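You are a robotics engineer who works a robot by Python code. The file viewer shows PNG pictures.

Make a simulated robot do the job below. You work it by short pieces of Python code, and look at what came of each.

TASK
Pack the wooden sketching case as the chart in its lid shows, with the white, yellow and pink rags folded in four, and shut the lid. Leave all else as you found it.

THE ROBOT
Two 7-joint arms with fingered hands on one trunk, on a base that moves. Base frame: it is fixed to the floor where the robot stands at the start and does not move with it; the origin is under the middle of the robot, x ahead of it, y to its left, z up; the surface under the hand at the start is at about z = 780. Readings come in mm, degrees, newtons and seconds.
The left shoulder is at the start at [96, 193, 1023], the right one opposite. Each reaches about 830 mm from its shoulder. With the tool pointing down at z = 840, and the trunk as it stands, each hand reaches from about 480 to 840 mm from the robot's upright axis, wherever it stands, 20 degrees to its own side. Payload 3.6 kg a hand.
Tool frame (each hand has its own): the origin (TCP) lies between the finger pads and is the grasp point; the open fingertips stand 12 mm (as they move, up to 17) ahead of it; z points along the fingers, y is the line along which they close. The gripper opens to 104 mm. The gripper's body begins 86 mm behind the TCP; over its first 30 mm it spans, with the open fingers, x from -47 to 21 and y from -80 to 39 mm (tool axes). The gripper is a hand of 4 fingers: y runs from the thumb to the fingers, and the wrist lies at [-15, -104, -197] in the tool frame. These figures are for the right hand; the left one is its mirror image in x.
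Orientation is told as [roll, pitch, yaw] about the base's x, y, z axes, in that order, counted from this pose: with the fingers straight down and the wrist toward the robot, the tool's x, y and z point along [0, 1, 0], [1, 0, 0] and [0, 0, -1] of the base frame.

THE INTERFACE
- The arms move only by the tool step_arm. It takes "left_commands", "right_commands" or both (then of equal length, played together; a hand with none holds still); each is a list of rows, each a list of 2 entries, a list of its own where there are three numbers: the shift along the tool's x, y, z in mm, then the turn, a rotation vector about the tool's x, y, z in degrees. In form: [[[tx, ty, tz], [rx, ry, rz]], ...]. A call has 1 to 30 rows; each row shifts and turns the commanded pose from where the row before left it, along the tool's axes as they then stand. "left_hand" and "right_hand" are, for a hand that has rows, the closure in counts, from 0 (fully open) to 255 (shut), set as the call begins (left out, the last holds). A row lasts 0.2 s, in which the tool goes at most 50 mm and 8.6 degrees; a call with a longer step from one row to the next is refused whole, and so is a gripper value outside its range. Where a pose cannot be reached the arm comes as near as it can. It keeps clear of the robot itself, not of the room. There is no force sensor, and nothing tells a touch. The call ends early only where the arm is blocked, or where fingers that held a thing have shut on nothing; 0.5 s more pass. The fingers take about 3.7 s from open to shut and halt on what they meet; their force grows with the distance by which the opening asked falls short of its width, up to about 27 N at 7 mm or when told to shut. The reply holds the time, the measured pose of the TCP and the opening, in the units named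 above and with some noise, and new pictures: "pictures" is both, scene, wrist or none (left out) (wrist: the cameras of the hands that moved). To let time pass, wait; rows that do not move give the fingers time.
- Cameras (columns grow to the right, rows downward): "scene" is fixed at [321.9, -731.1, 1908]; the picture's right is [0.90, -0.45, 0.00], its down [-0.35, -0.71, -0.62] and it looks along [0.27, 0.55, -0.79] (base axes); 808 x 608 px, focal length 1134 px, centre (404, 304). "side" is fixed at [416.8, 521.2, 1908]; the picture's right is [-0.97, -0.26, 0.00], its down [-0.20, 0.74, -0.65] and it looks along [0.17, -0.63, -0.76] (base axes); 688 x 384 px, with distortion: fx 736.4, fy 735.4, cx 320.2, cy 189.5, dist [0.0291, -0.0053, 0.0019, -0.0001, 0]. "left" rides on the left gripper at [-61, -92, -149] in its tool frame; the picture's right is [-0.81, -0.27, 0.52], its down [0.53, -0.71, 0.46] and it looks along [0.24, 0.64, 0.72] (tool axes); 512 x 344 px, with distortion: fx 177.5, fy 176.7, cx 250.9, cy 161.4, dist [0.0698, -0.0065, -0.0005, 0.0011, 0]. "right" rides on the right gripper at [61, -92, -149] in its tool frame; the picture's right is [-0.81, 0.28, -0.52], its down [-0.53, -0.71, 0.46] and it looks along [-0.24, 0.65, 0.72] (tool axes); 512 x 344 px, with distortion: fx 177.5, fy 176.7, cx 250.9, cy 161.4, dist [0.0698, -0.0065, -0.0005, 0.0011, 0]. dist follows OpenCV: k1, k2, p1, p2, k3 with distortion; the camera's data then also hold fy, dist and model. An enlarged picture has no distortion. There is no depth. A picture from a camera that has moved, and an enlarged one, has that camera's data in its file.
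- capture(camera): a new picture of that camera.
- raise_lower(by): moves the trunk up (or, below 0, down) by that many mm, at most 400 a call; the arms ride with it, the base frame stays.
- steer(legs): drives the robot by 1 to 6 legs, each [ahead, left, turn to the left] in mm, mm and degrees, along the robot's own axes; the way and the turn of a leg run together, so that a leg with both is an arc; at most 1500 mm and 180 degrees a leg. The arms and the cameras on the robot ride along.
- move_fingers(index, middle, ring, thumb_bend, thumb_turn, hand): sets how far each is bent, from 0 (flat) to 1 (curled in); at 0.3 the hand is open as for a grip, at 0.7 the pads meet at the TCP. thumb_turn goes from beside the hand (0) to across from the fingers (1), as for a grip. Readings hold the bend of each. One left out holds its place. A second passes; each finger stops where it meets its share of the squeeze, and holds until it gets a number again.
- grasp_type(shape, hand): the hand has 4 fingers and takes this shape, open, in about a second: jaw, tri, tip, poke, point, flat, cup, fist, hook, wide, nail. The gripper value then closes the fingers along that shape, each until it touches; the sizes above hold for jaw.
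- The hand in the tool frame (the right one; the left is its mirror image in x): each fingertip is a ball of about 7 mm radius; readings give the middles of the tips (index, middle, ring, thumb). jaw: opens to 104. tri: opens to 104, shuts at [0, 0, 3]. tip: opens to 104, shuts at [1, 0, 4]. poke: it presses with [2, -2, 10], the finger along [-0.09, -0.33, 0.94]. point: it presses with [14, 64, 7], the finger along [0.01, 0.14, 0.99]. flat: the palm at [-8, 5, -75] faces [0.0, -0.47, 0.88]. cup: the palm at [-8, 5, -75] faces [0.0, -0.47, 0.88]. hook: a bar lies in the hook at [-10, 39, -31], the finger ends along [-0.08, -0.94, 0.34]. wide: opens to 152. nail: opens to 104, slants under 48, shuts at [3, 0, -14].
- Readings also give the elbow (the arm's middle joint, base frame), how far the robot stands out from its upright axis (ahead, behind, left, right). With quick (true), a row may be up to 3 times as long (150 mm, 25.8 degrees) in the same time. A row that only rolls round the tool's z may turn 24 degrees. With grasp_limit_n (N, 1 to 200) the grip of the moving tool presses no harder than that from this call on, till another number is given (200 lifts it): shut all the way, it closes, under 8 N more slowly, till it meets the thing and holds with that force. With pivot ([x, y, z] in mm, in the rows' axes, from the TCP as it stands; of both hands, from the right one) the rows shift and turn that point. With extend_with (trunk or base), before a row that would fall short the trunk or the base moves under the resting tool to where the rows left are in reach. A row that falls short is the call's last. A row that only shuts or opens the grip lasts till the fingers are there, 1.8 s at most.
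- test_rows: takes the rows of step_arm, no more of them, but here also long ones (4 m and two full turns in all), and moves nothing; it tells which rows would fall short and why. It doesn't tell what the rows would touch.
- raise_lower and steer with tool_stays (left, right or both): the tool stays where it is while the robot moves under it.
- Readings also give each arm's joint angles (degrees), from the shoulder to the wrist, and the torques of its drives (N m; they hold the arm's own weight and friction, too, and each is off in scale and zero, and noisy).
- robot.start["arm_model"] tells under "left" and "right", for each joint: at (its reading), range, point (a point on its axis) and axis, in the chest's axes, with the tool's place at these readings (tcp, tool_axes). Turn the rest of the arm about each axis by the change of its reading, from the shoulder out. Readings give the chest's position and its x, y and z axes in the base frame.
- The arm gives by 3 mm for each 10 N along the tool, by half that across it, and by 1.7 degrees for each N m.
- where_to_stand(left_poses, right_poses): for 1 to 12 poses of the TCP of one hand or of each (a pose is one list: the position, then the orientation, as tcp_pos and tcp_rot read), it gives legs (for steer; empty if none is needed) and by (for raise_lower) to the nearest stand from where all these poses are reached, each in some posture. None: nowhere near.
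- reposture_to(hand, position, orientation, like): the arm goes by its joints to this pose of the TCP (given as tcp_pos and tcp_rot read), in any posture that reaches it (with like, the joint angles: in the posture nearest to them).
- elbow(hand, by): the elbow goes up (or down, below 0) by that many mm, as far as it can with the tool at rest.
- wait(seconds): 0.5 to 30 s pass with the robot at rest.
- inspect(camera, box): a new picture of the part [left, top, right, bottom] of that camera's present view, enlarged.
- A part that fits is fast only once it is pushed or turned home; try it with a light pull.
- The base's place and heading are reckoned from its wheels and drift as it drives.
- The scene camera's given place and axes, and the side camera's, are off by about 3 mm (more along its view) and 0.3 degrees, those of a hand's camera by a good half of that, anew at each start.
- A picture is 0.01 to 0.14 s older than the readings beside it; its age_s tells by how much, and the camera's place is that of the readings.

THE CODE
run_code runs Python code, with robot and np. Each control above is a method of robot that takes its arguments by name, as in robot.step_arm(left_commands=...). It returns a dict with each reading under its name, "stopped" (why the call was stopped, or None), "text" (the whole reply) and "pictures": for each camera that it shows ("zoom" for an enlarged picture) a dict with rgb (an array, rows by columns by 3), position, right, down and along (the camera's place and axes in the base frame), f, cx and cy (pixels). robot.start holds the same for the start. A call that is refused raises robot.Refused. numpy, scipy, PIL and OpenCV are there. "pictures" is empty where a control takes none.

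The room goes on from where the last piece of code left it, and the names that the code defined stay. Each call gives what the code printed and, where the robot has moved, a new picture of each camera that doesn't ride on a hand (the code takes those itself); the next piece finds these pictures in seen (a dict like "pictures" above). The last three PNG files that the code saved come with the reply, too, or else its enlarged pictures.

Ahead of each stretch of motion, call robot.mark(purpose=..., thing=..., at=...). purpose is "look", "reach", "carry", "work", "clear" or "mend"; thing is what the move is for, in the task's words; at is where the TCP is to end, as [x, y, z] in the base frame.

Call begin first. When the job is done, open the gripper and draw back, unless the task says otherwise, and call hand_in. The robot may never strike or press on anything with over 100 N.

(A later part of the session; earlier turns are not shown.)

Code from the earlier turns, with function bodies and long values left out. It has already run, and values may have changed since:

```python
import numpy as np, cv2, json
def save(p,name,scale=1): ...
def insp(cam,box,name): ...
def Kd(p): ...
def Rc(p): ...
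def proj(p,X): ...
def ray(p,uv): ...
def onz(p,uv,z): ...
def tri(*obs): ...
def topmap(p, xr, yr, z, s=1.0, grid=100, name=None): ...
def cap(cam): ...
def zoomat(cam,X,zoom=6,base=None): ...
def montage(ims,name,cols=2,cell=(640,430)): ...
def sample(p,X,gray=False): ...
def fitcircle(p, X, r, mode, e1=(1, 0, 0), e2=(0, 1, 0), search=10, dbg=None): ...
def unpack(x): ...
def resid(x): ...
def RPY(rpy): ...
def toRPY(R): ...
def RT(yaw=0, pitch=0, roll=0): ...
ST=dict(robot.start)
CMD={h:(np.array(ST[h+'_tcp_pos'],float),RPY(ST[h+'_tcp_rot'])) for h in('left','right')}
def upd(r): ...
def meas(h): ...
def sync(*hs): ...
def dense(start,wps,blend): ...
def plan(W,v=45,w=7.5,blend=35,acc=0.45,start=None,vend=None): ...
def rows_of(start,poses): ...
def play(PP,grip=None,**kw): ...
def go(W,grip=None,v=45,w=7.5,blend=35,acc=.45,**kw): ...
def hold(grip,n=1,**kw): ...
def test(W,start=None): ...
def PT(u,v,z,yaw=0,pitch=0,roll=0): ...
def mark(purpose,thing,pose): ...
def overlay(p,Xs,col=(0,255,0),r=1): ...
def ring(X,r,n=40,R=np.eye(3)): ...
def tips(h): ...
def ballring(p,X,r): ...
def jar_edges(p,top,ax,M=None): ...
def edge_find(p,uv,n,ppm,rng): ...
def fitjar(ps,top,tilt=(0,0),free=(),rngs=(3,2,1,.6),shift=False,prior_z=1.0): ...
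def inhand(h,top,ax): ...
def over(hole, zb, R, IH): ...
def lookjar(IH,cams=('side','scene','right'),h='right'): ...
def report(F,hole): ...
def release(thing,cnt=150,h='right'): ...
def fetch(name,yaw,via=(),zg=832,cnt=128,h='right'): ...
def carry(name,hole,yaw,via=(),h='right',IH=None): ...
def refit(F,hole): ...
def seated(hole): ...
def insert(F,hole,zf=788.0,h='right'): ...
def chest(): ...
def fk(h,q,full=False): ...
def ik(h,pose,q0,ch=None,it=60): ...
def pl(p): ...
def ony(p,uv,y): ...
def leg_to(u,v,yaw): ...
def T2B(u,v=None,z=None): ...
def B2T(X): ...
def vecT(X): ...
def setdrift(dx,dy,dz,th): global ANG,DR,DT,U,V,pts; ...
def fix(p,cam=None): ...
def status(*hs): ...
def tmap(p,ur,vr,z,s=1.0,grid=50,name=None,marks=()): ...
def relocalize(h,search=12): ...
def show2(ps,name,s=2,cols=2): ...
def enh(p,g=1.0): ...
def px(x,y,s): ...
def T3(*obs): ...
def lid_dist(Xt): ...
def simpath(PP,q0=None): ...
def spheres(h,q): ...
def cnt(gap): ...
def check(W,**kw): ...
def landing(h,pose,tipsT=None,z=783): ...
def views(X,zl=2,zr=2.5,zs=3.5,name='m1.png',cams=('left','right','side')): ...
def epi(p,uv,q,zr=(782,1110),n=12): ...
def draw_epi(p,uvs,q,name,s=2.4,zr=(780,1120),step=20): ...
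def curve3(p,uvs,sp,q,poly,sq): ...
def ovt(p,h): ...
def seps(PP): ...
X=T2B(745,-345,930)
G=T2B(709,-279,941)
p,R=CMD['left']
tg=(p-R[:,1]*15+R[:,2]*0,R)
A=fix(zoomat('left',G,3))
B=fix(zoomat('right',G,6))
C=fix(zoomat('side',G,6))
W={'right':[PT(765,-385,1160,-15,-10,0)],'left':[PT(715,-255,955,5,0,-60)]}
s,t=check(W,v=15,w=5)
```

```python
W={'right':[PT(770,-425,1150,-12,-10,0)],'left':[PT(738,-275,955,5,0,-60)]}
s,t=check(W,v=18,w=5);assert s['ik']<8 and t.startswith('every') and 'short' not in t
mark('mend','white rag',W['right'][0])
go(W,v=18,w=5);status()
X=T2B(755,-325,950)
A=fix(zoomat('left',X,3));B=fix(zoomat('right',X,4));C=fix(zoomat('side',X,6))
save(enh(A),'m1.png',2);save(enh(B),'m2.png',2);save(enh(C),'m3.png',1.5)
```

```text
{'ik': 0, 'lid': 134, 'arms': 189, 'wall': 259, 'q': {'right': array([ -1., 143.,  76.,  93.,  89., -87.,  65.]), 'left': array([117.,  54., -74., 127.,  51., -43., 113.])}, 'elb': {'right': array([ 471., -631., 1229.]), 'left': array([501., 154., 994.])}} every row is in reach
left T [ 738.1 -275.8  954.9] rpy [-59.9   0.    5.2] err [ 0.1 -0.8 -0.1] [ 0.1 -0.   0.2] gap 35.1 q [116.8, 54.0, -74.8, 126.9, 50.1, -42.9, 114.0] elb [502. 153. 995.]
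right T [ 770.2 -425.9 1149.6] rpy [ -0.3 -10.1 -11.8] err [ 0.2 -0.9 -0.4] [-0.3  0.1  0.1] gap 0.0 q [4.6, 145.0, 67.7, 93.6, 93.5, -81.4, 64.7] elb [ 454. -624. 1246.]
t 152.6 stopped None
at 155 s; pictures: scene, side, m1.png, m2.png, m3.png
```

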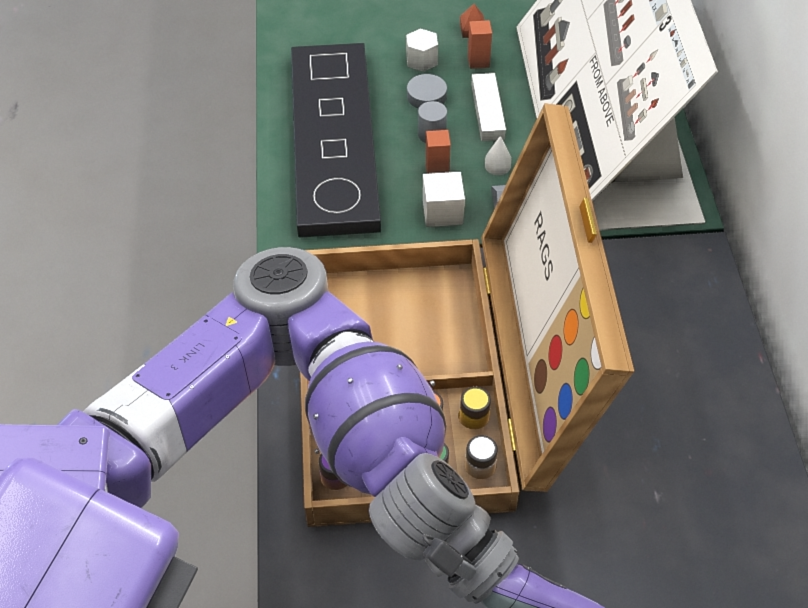

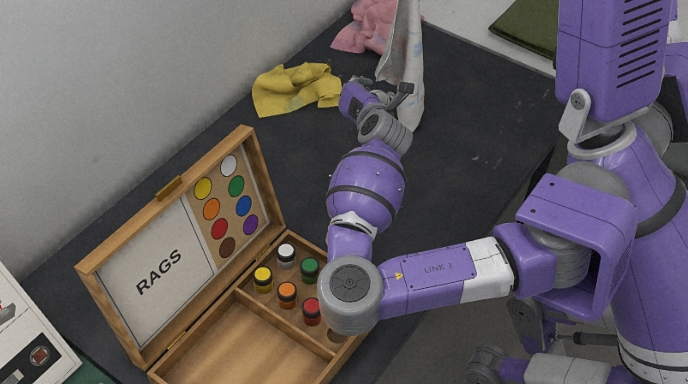

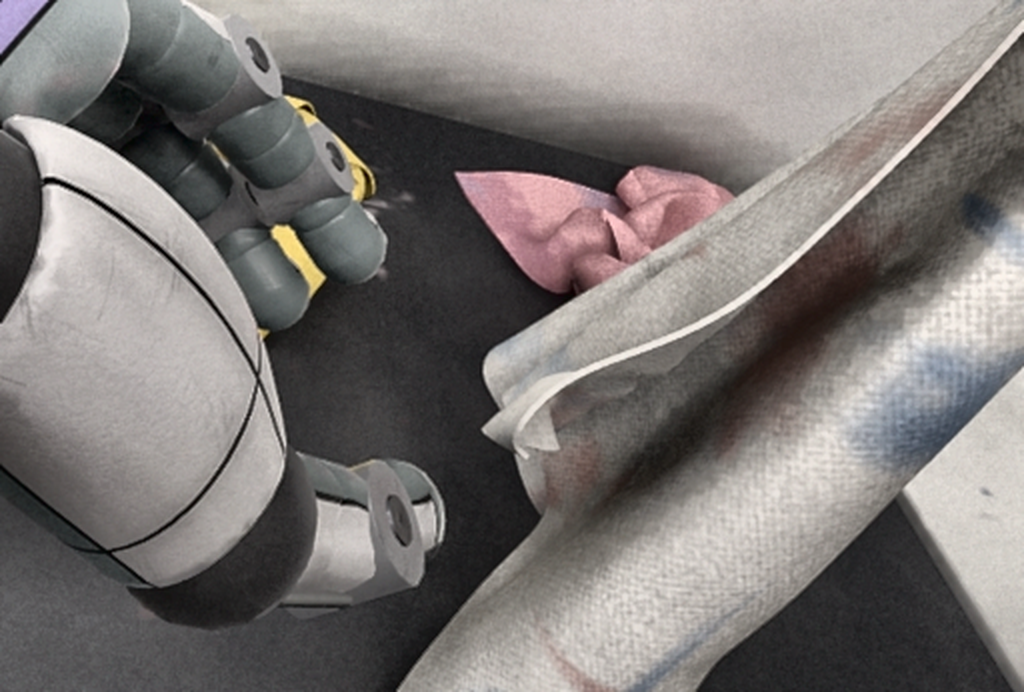

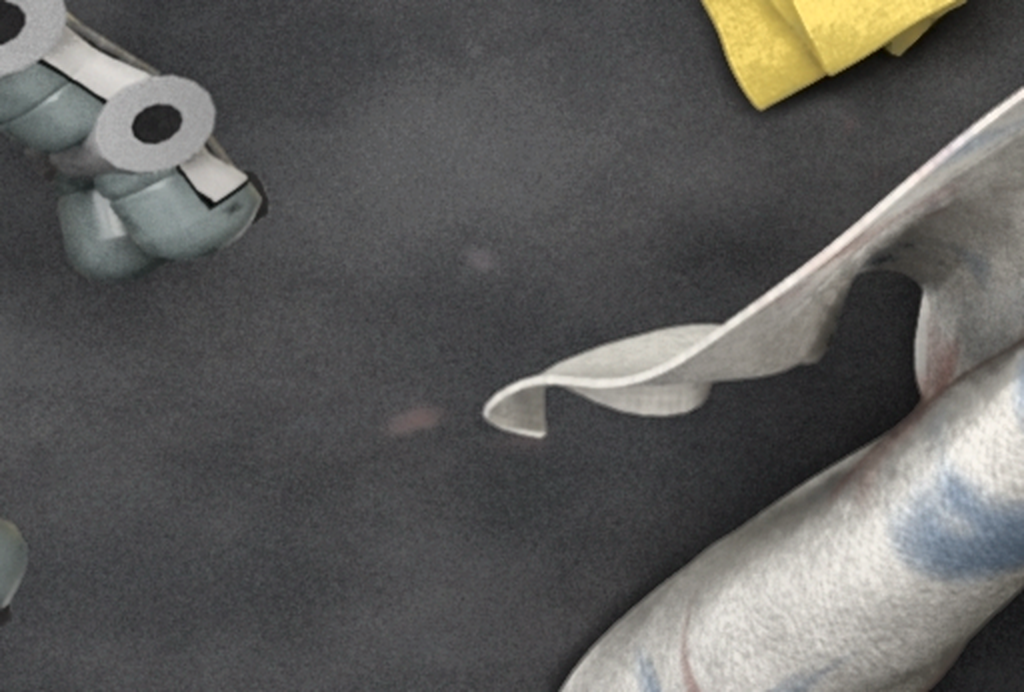

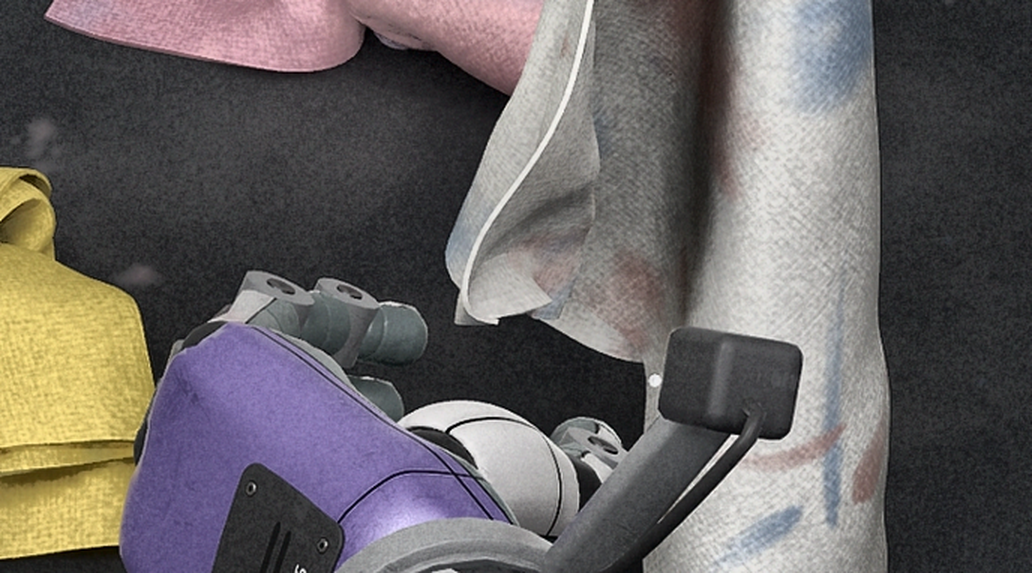

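```python
print('tip');T3((A,px(527,457,2)),(B,px(544,436,2)),(C,px(498,321,1.5)))
print('apex');T3((A,px(515,440,2)),(B,px(484,413,2)),(C,px(465,308,1.5)))
print('curl end');T3((A,px(482,431,2)),(C,px(455,322,1.5)))
print('edge');e=curve3(C,[(465,290),(470,260),(485,228),(515,190),(550,130),(575,70),(590,10)],1.5,B,[(484,413),(500,392),(545,377),(590,382),(640,378),(690,352),(730,325),(820,255),(920,175),(1020,92)],2)
print('edgeA');e=curve3(A,[(522,420),(545,395),(580,372),(650,345),(740,300),(850,200)],2,B,[(484,413),(500,392),(545,377),(590,382),(640,378),(690,352),(730,325),(820,255),(920,175),(1020,92)],2)
print('N');T3((A,px(557,448,2)),(C,px(551,300,1.5)),(B,px(690,412,2)))
print(B2T(tips('left')).round(1))
L=np.concatenate([ballring(B,t,7) for t in tips('left')[[0,1,3]]]);save(overlay(B,L),'m1.png',1.5)
```

```text
tip
[ 755.9 -338.1  922.9] [8.5, 6.2, 14.5]
apex
[ 756.3 -328.   931.7] [10.6, 6.4, 16.9]
curl end
[ 866.4 -475.1  770.4] [2.8, 2.8]
edge
(465, 290) [ 805.2 -377.2  884.6] 0.2
(470, 260) [ 805.  -378.2  893.1] 0.0
(485, 228) [ 801.  -377.1  905.6] 0.2
(515, 190) [ 791.7 -373.4  924.1] 0.3
(550, 130) [ 782.3 -370.6  948.1] 0.3
(575, 70) [ 776.7 -369.6  968.6] 0.3
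(590, 10) [ 774.9 -370.6  985.6] 0.1
edgeA
(522, 420) [ 763.1 -351.1  915.6] 2.2
(545, 395) [ 766.1 -354.8  922.1] 0.2
(580, 372) [ 753.3 -340.6  947.1] 0.3
(650, 345) [ 752.5 -349.5  959.6] 0.2
(740, 300) [ 745.7 -349.1  983.1] 2.5
(850, 200) [ 750.6 -357.1 1008.1] 1.0
N
[ 763.6 -361.1  911.6] [4.8, 7.9, 3.2]
[[ 762.4 -282.   960.7]
 [ 761.9 -273.5  945.3]
 [ 725.2 -216.7  960.6]
 [ 713.5 -280.3  953.6]]
at 155 s; pictures: m1.png
```

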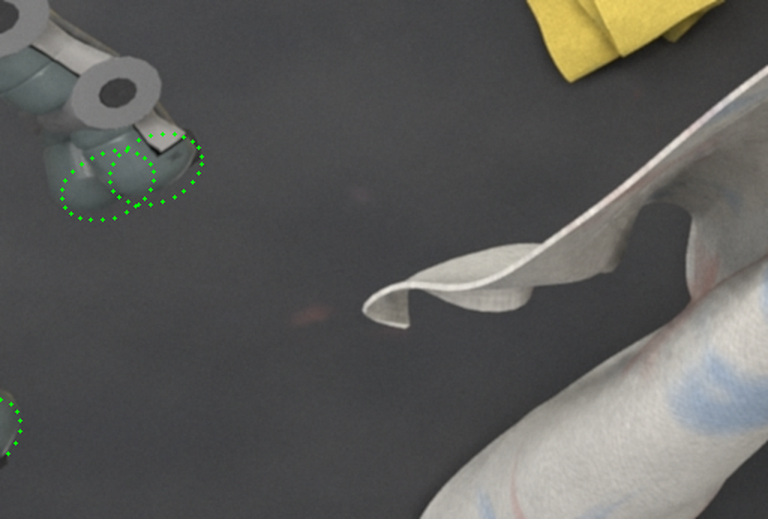

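```python
def settle(cam,X,zoom=4,n=12):
    prev=None
    for i in range(n):
        q=zoomat(cam,X,zoom);g=cv2.GaussianBlur(np.asarray(q['rgb']).astype(np.float32).mean(-1),(0,0),2)
        if prev is not None:
            d=(np.abs(g-prev)>12).sum()
            if d<30: return i
        prev=g
    print('not settled',d);return -1
print(settle('right',X))
A=fix(zoomat('left',X,3));B=fix(zoomat('right',X,4));C=fix(zoomat('side',X,6))
save(enh(A),'m1.png',2);save(enh(B),'m2.png',2);save(enh(C),'m3.png',1.5)
```

```text
1
at 155 s; pictures: m1.png, m2.png, m3.png
```

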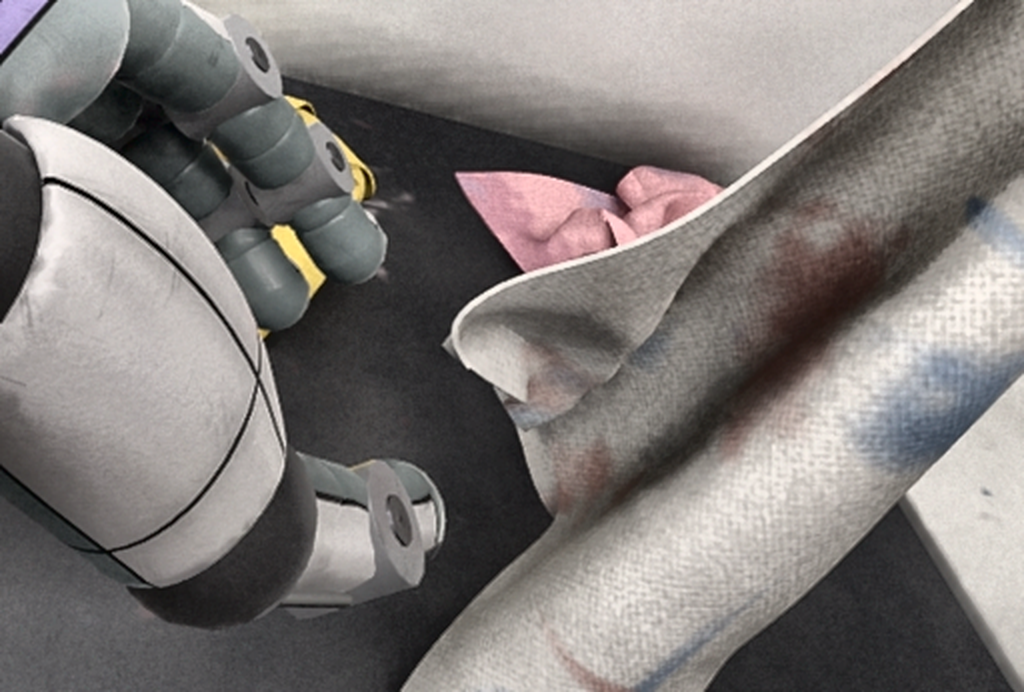

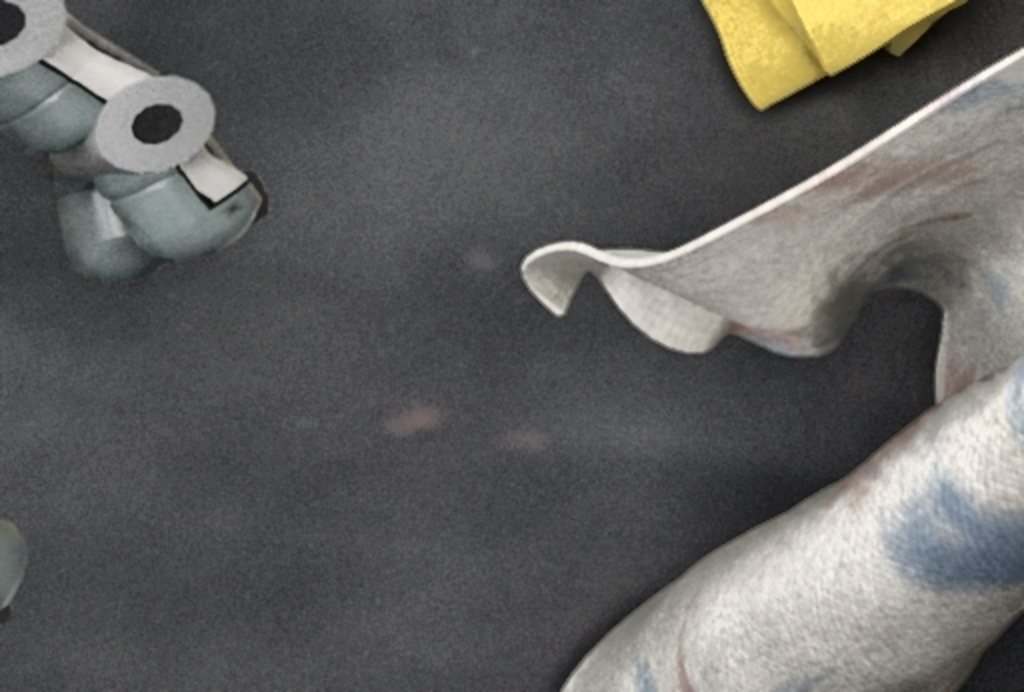

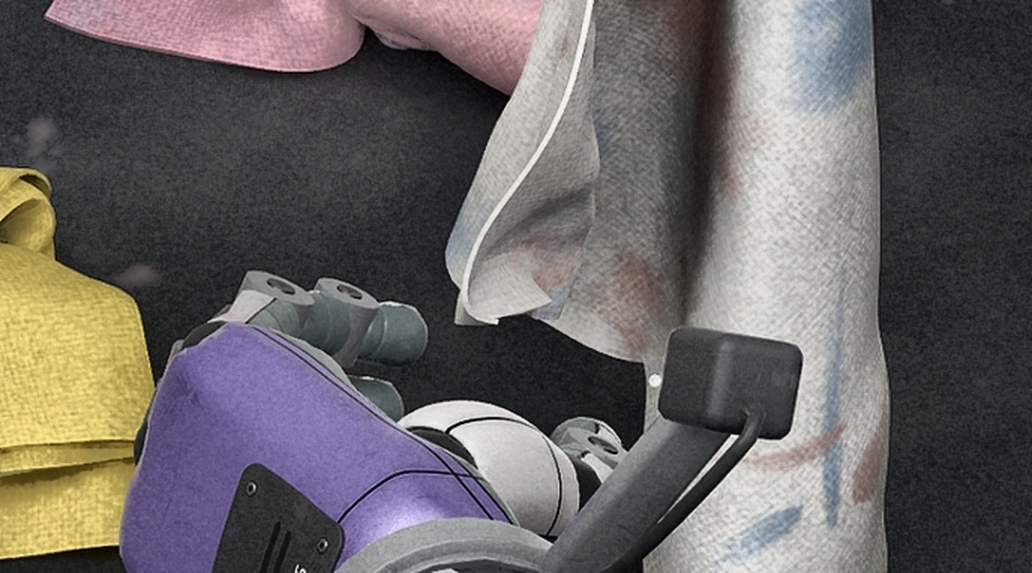

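```python
def gray(q): return cv2.GaussianBlur(np.asarray(q['rgb']).astype(np.float32).mean(-1),(0,0),2)
def rest(cam,X,zoom=4,n=4,dt=1.3):
    base=cap(cam);prev=gray(zoomat(cam,X,zoom,base))
    for i in range(n):
        upd(robot.wait(seconds=dt));g=gray(zoomat(cam,X,zoom,base));d=(np.abs(g-prev)>15).sum();print('change',d,ST['time_s'])
        if d<150: return
        prev=g
rest('right',X)
A=fix(zoomat('left',X,3));B=fix(zoomat('right',X,4));C=fix(zoomat('side',X,6))
save(enh(A),'m1.png',2);save(enh(B),'m2.png',2);save(enh(C),'m3.png',1.5)
```

```text
change 36414 156.5
change 33968 158.3
change 24537 159.8
change 7722 161.2
at 161 s; pictures: scene, side, m1.png, m2.png, m3.png
```

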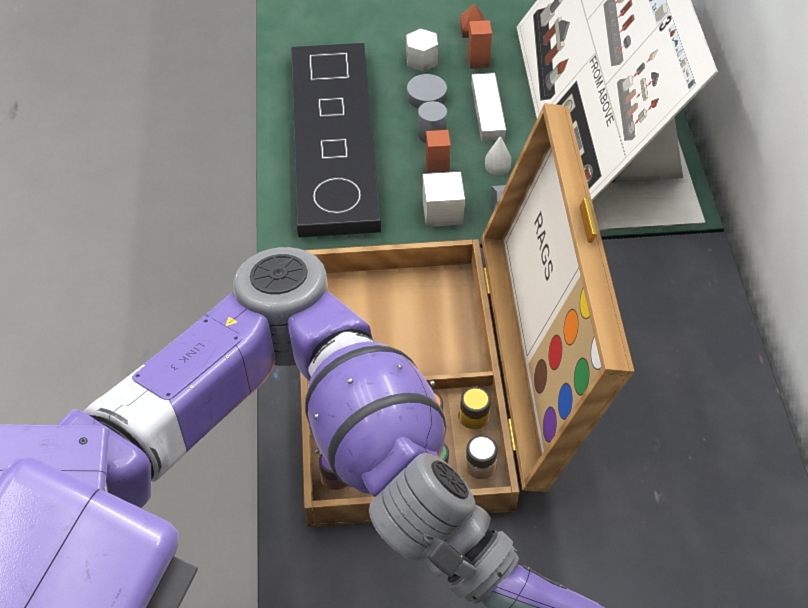

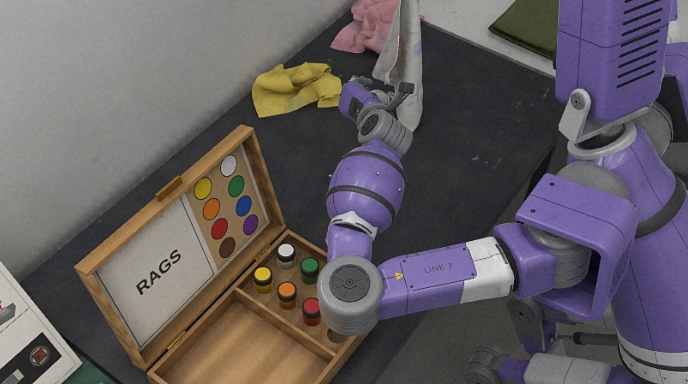

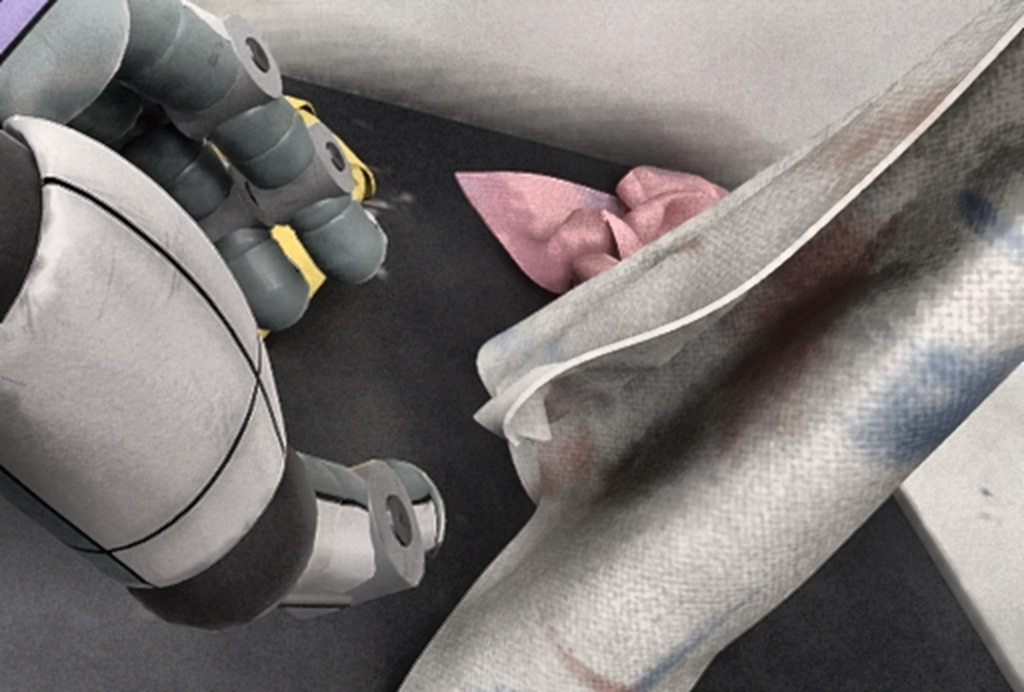

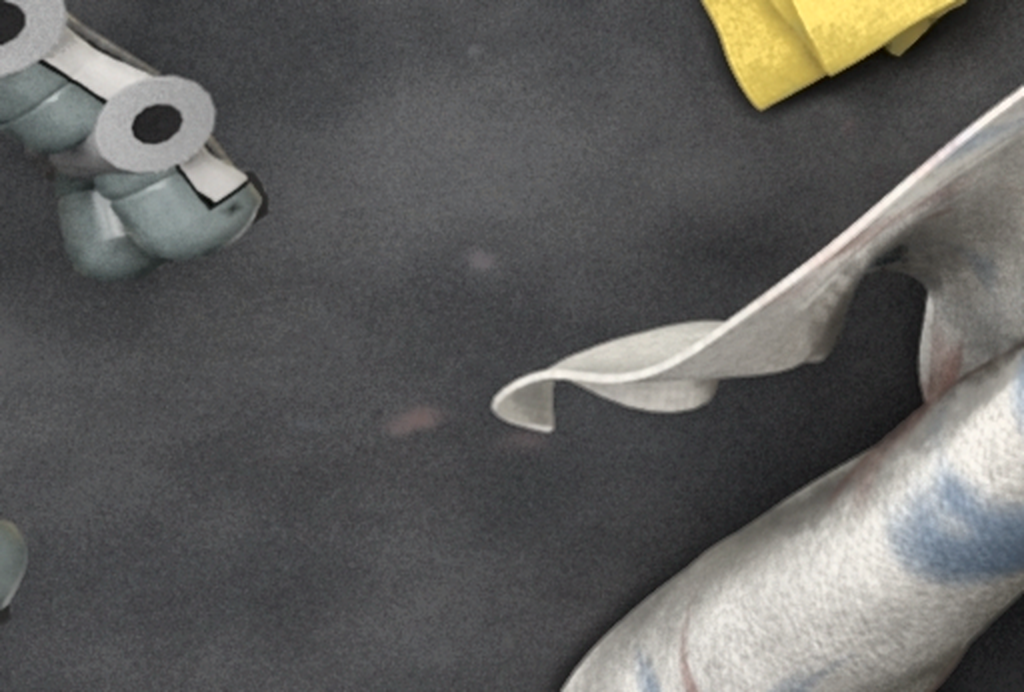

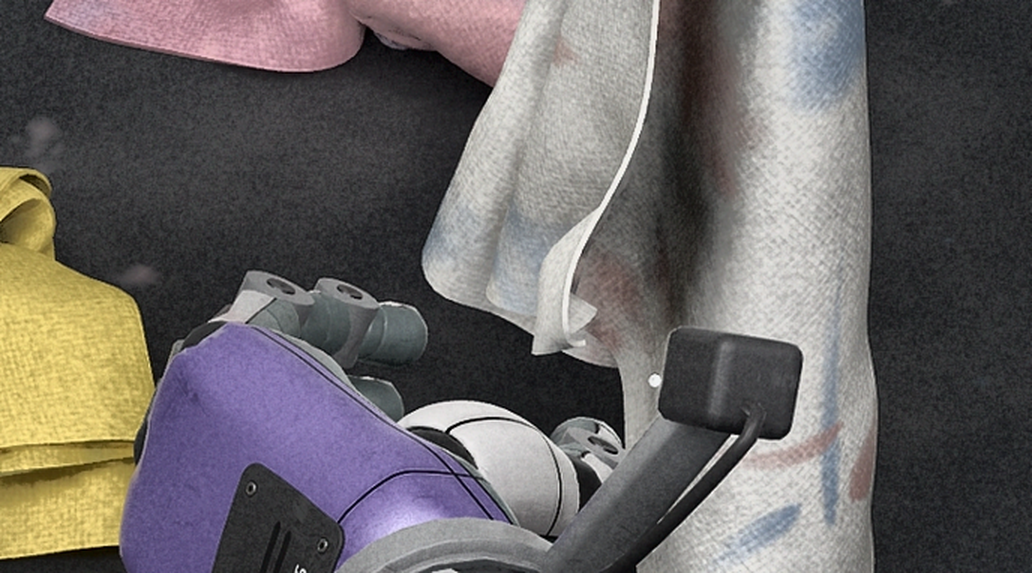

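```python
print('tip');T3((A,px(519,444,2)),(B,px(552,430,2)),(C,px(584,343,1.5)))
print('apex');T3((A,px(506,428,2)),(B,px(492,405,2)),(C,px(566,335,1.5)))
print('curl end');T3((A,px(474,417,2)),(C,px(533,353,1.5)))
print('N');T3((A,px(551,438,2)),(C,px(597,313,1.5)),(B,px(700,408,2)))
e=curve3(C,[(566,300),(573,265),(590,228),(615,185),(638,130),(652,60)],1.5,B,[(492,405),(510,385),(550,373),(600,378),(645,373),(690,350),(730,322),(820,255),(920,175),(1020,92)],2)
obsz=[]
for i in range(8):
    upd(robot.wait(seconds=0.5));q=fix(zoomat('right',X,4,B if False else None));obsz.append(q)
montage([np.asarray(q['rgb'])[80:280,200:460] for q in obsz],'m1.png',cols=4,cell=(300,230));print(ST['time_s'])
```

```text
tip
[ 750.9 -340.2  923. ] [0.0, 0.1, 0.1]
apex
[ 750.1 -330.2  932. ] [1.5, 1.2, 0.7]
curl end
[ 761.2 -335.5  917.6] [0.3, 0.3]
N
[ 761.7 -363.   910.7] [0.6, 0.5, 0.2]
(566, 300) [ 751.2 -330.7  942.1] 0.1
(573, 265) [ 754.3 -337.8  945.6] 0.1
(590, 228) [ 759.  -352.1  944.1] 0.2
(615, 185) [ 742.3 -331.6  978.6] 0.3
(638, 130) [ 738.2 -331.9  995.6] 0.7
(652, 60) [ 748.5 -353.4  995.6] 0.4
168.1
at 168 s; pictures: scene, side, m1.png
```

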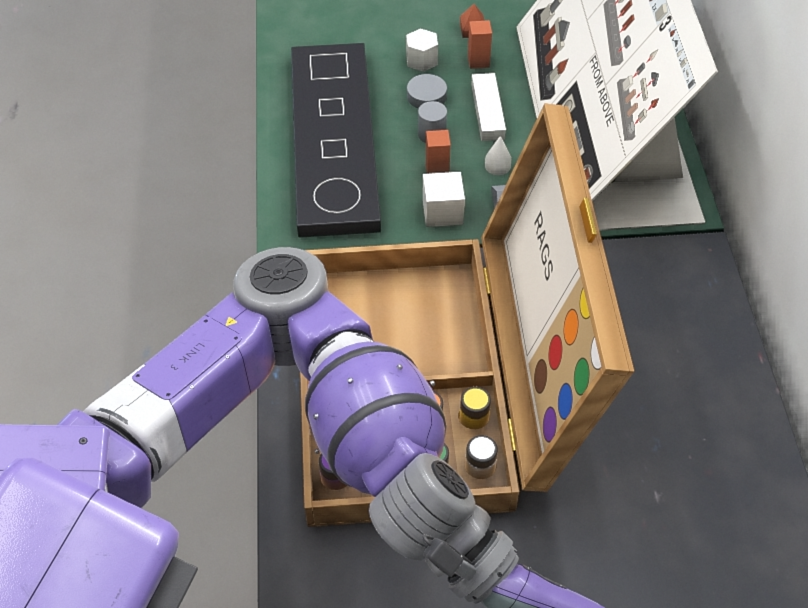

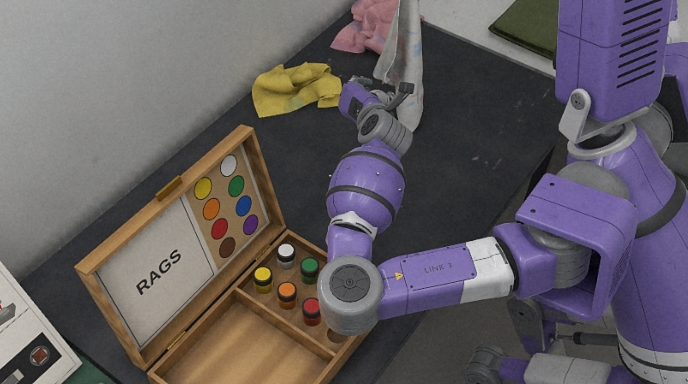

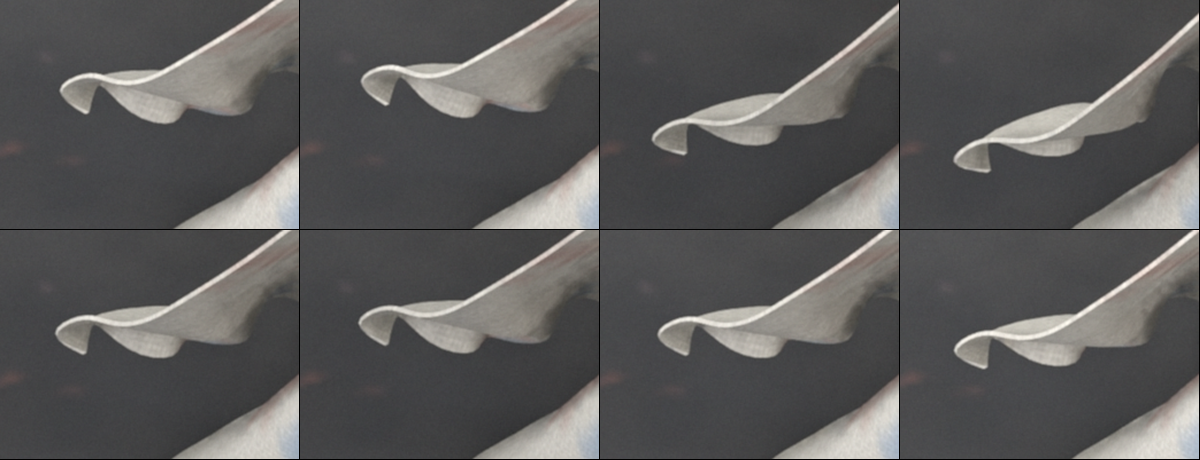

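```python
G=T2B(769,-351,939);Rg=RT(8,0,-65);tg=(G-Rg[:,2]*4,Rg);pre=(tg[0]-Rg[:,2]*42,Rg);W={'left':[pre,tg]};s,t=check(W)
assert s['ik']<1 and t.startswith('every') and s['arms']>20
mark('reach','white rag',tg)
go(W,{'left':cnt(48)},v=[16,14],blend=12);status('left')
A=fix(zoomat('left',G,3));B=fix(zoomat('right',G,5));C=fix(zoomat('side',G,6))
montage([A,B,C],'m1.png',cell=(700,470))
```

```text
{'ik': 0, 'lid': 117, 'arms': 182, 'wall': 257, 'q': {'left': array([111.,  39., -74., 119.,  33., -47., 126.])}, 'elb': {'left': array([550.,  92., 958.])}} every row is in reach
left T [ 768.3 -347.9  940.8] rpy [-65.    0.1   7.8] err [-0.2 -0.5  0.1] [ 0.   0.1 -0.2] gap 47.2 q [110.4, 38.8, -73.5, 119.1, 33.7, -46.4, 125.2] elb [550.  92. 958.]
t 169.9 stopped None
at 170 s; pictures: scene, side, m1.png
```

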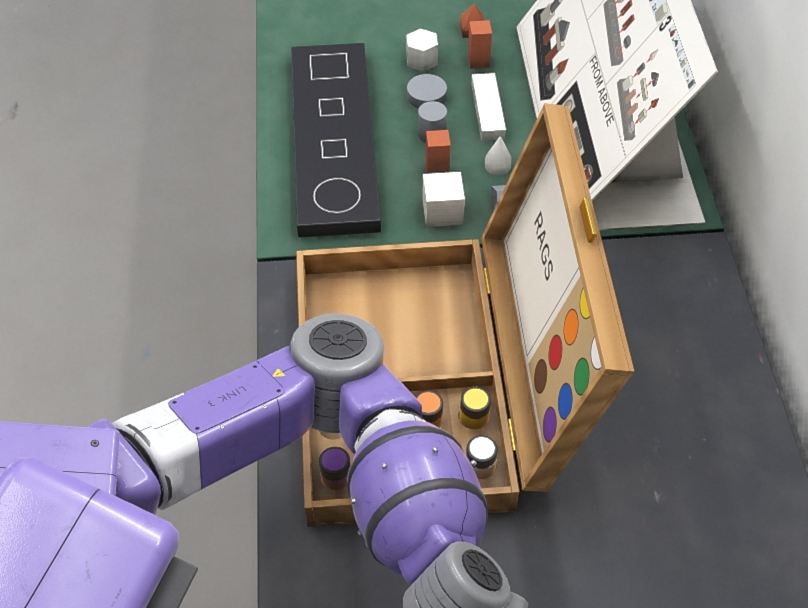

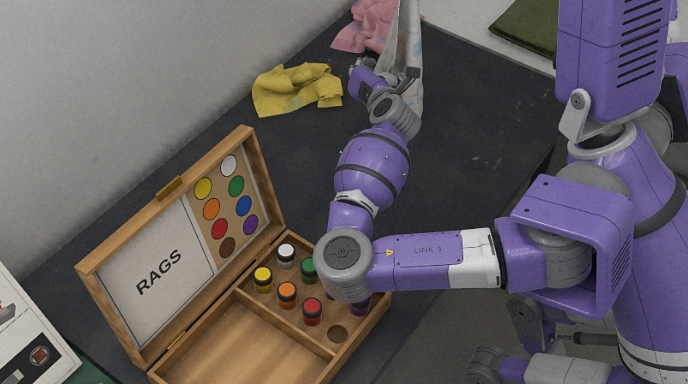

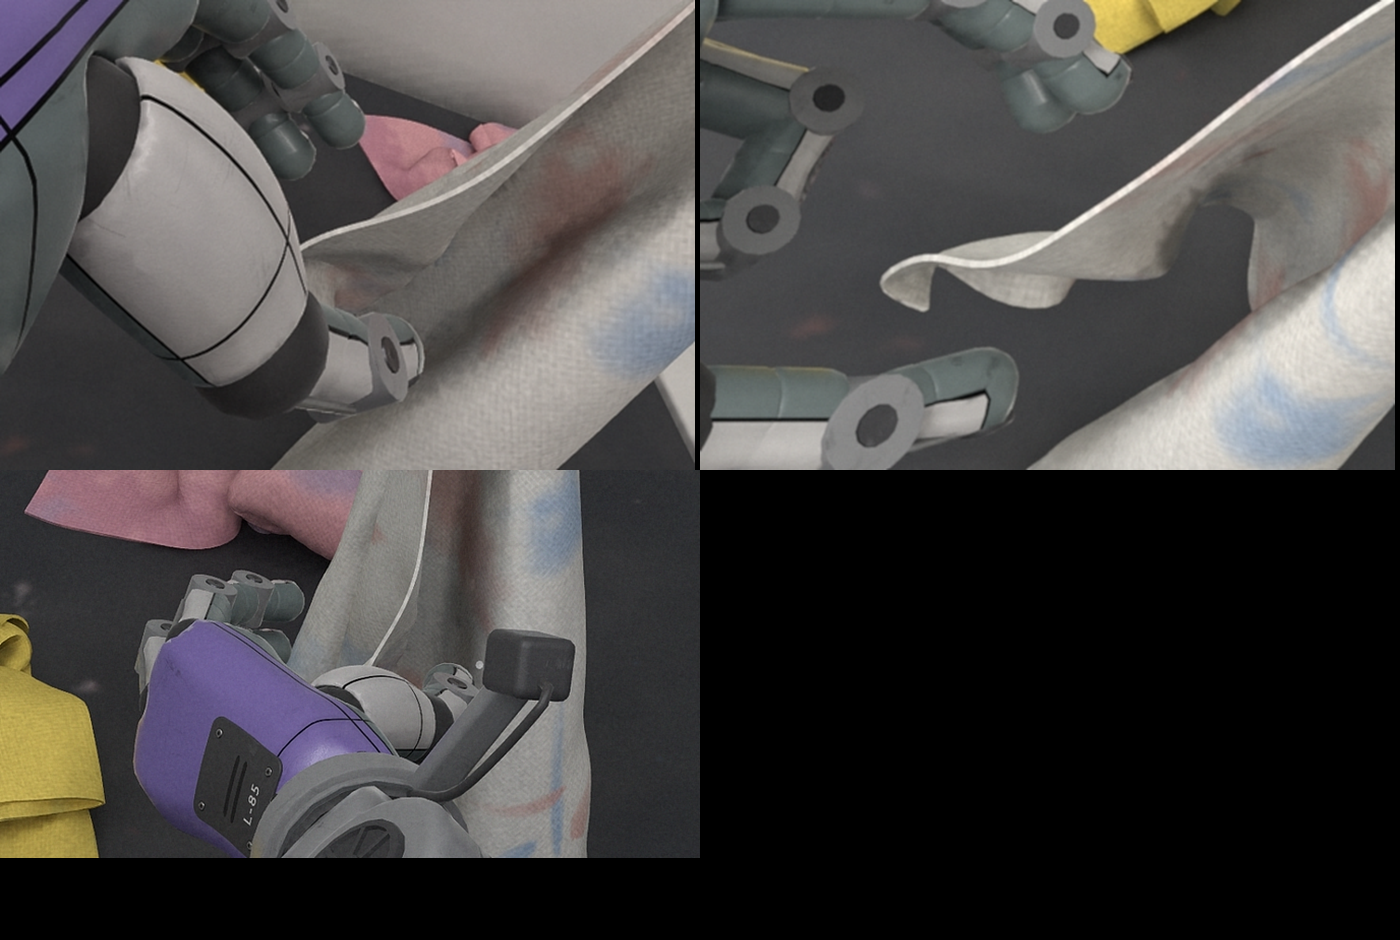

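```python
hold({'left':255},grasp_limit_n=200);status('left');print(ST['left_fingertips'])
B=fix(zoomat('right',G,5));save(B,'m2.png',1.3)
W={'left':[PT(735,-270,975,0,0,-40),PT(690,-200,1030,-10,0,-15),PT(625,-178,1072,-15,0,0)],
   'right':[PT(745,-425,1125,-3,-8,0),PT(695,-410,1090,10,-4,0),PT(625,-402,1072,15,0,0)]}
s,t=check(W,v=25,w=6);PP=plan(W,v=25,w=6);seps(PP)
```

```text
left T [ 768.1 -347.8  940.9] rpy [-65.    0.1   7.8] err [-0.3 -0.4  0.2] [ 0.   0.1 -0.2] gap 0.0 q [110.4, 38.8, -73.5, 119.2, 33.7, -46.5, 125.3] elb [550.  92. 958.]
t 173.0 stopped None
[[-8.0, -1.2, 2.5], [9.5, -0.5, 4.0], [25.0, -6.5, -61.0], [-0.5, -7.7, 3.4]]
{'ik': 0, 'lid': 118, 'arms': 110, 'wall': 258, 'q': {'left': array([160.,  47., -74., 122.,  98., -94.,  64.]), 'right': array([  7., 127.,  75., 123., 108., -78.,  56.])}, 'elb': {'left': array([ 488.,  128., 1158.]), 'right': array([ 412., -700., 1202.])}} every row is in reach
separation [222 219 215 214 213 212 211 211 212 214 217 219 221 223 224]
at 173 s; pictures: scene, side, m2.png
```

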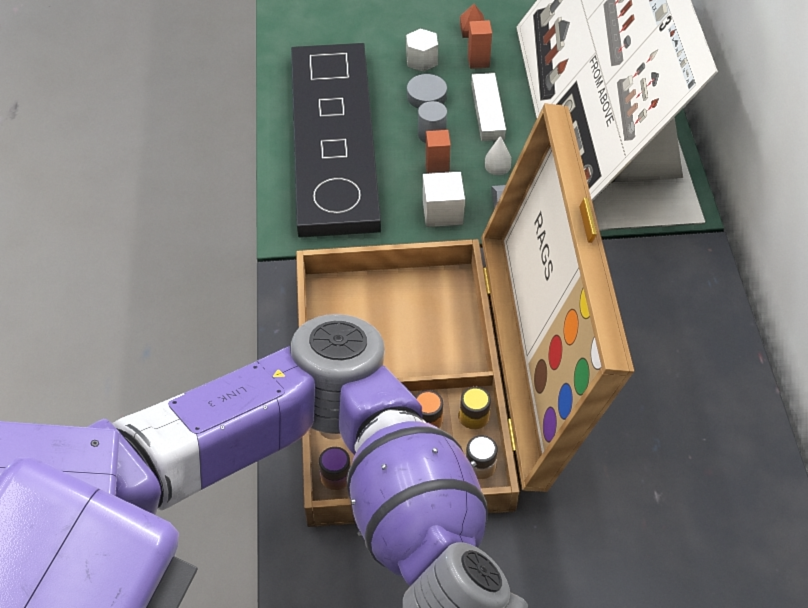

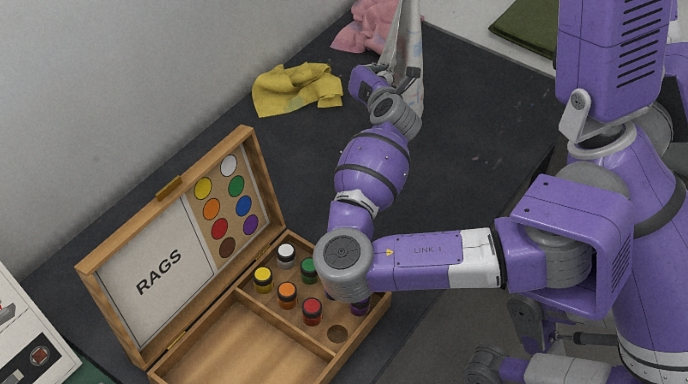

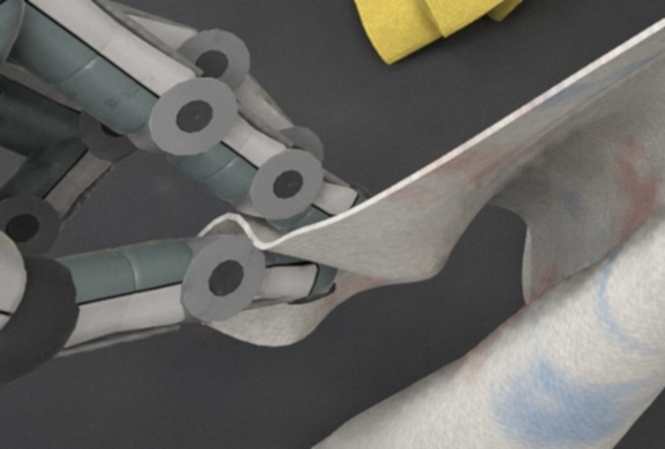

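```python
W={'left':[PT(735,-270,975,0,0,-40),PT(690,-200,1030,-5,0,-15),PT(620,-178,1072,-5,0,0)],
   'right':[PT(745,-425,1125,-5,-8,0),PT(695,-410,1090,3,-4,0),PT(620,-402,1072,5,0,0)]}
s,t=check(W,v=25,w=6);assert t.startswith('every') and 'short' not in t and s['arms']>20
mark('work','white rag',W['left'][-1])
go(W,v=25,w=6);status()
A=fix(cap('left'));B=fix(cap('right'));C=fix(zoomat('side',T2B(620,-290,930),3))
save(A,'m1.png',2.2);save(B,'m2.png',2.2);save(C,'m3.png',1.3)
```

```text
{'ik': 0, 'lid': 118, 'arms': 75, 'wall': 258, 'q': {'left': array([162.,  45., -75., 123.,  98., -99.,  75.]), 'right': array([ 10., 130.,  73., 125., 106., -81.,  67.])}, 'elb': {'left': array([ 490.,  117., 1170.]), 'right': array([ 409., -689., 1216.])}} every row is in reach
left T [ 620.3 -178.  1071.9] rpy [-0.1  0.2 -5. ] err [ 0.3 -0.  -0.1] [-0.   0.2 -0. ] gap 0.0 q [158.4, 43.8, -71.0, 123.3, 96.2, -101.9, 75.6] elb [ 500.  114. 1160.]
right T [ 619.8 -402.8 1071.9] rpy [-0.2  0.1  4.7] err [-0.2 -0.8 -0.1] [-0.2  0.2 -0.3] gap 0.0 q [9.8, 130.0, 72.9, 124.7, 106.5, -81.2, 67.5] elb [ 409. -689. 1218.]
t 176.6 stopped None
at 179 s; pictures: scene, side, m1.png, m2.png, m3.png
```

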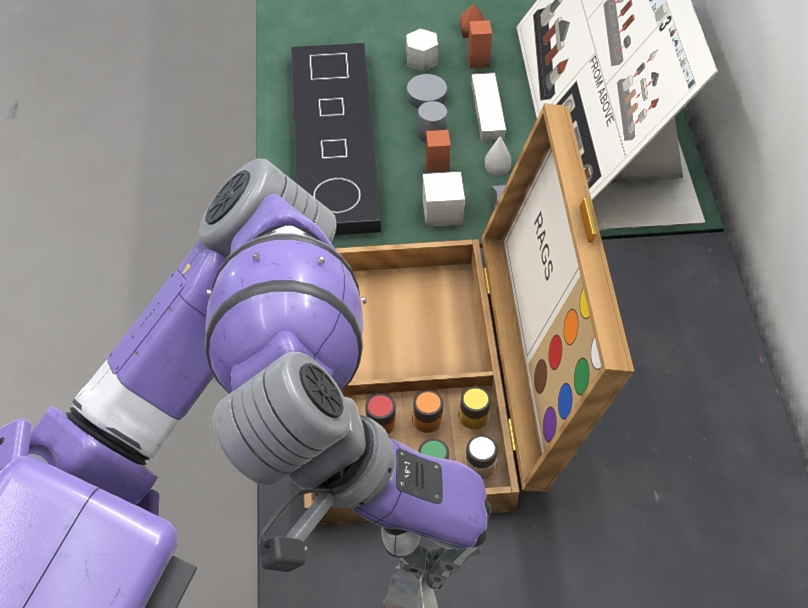

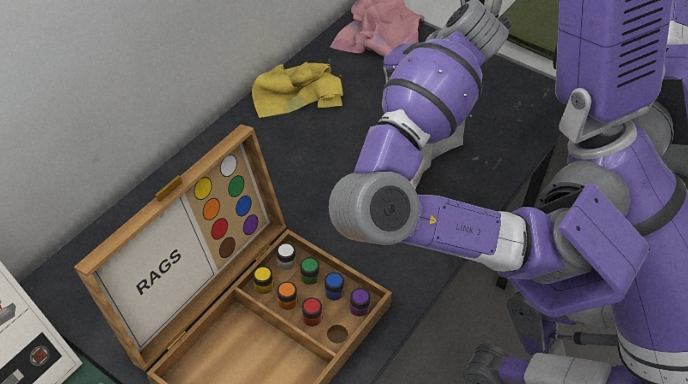

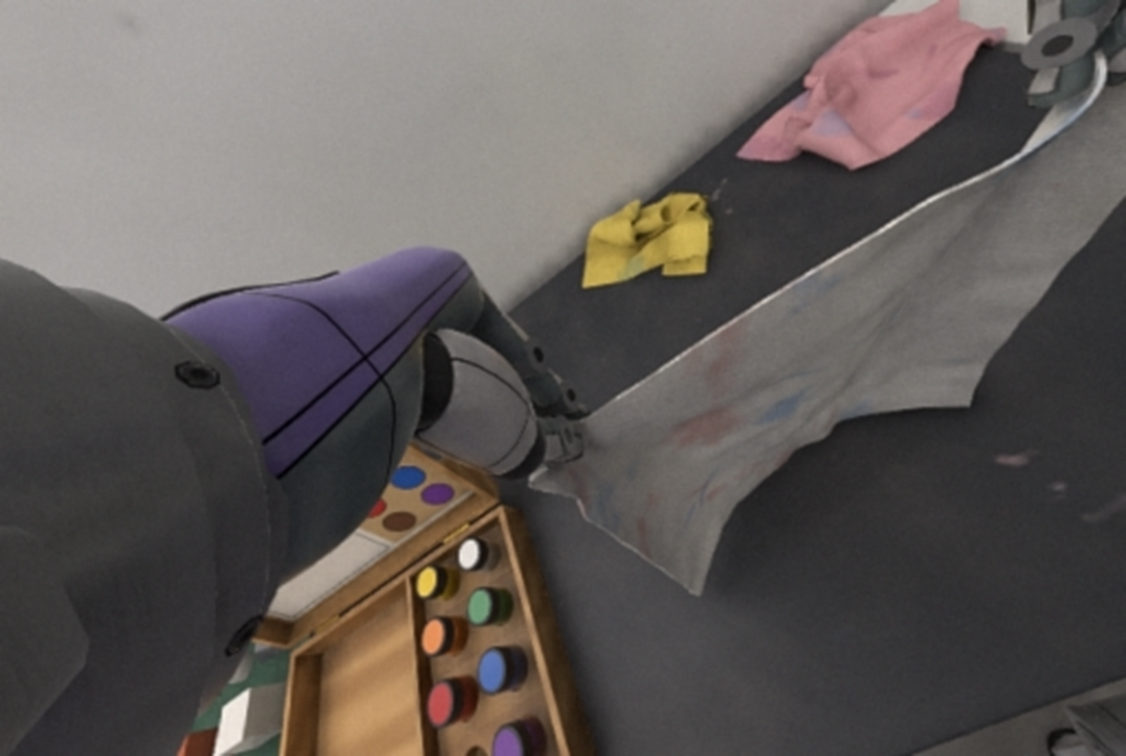

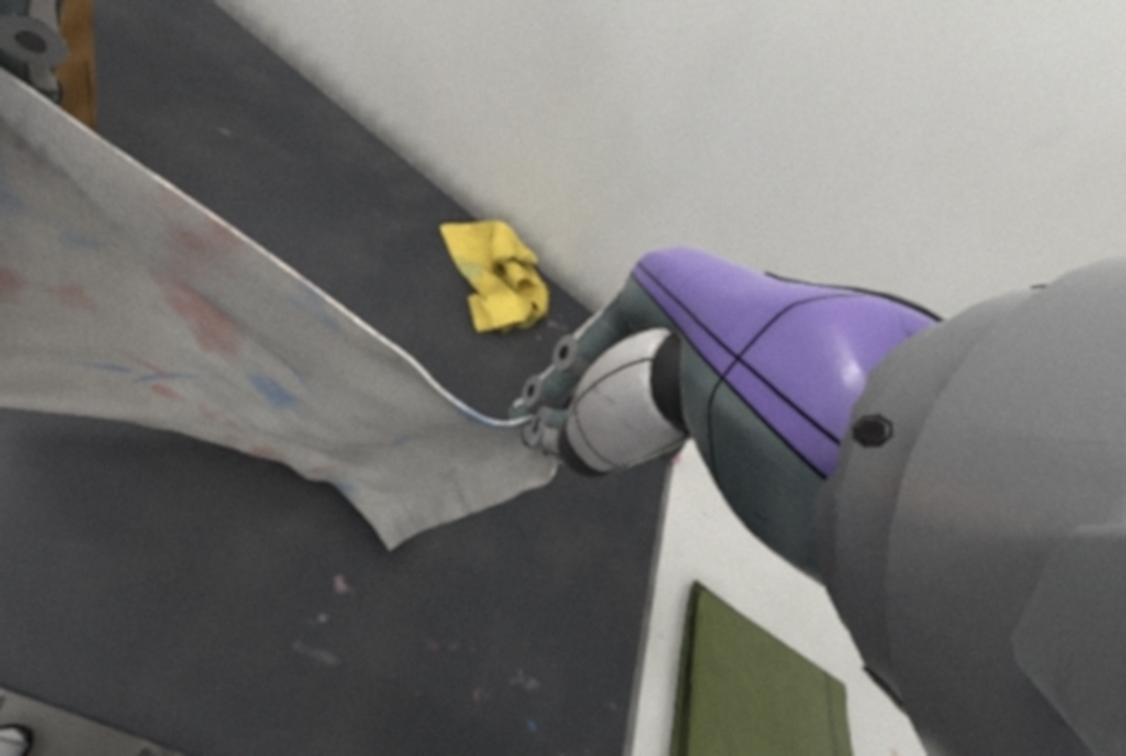

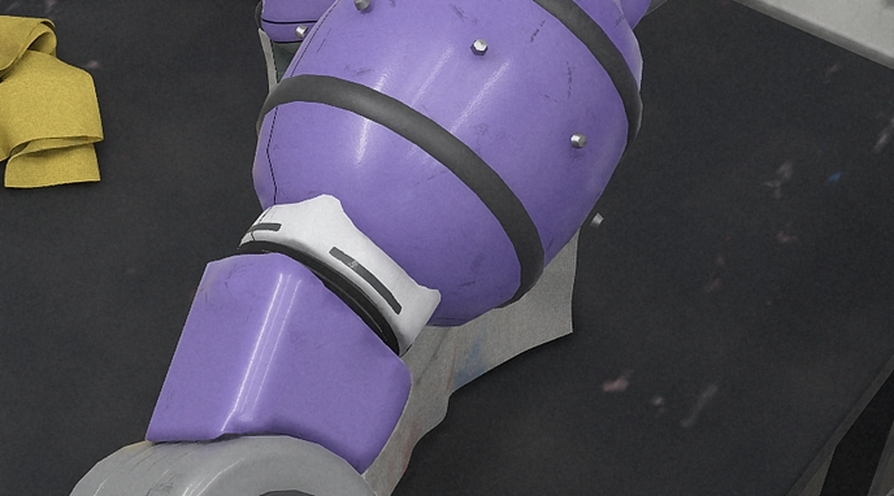

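```python
A=fix(cap('left'));B=fix(cap('right'));C=fix(zoomat('side',T2B(620,-290,930),3))
def refine_corner(p,uv,win=4):
    g=np.asarray(p['rgb']).astype(np.float32).mean(-1);c=np.array([[uv]],np.float32)
    return cv2.cornerSubPix(g,c,(win,win),(-1,-1),(3,30,.01))[0,0]
Xr=T3((A,px(970,405,2.2)),(B,px(391,549,2.2)),(C,px(572,333,1.3)))
print(B2T(onz(A,px(698,596,2.2),Xr[2])).round(1))
save(A,'m1.png',2.2)
```

```text
[ 600.3 -410.   781.5] [3.0, 1.0, 2.2]
[ 573.3 -133.   781.5]
at 180 s; pictures: m1.png
```

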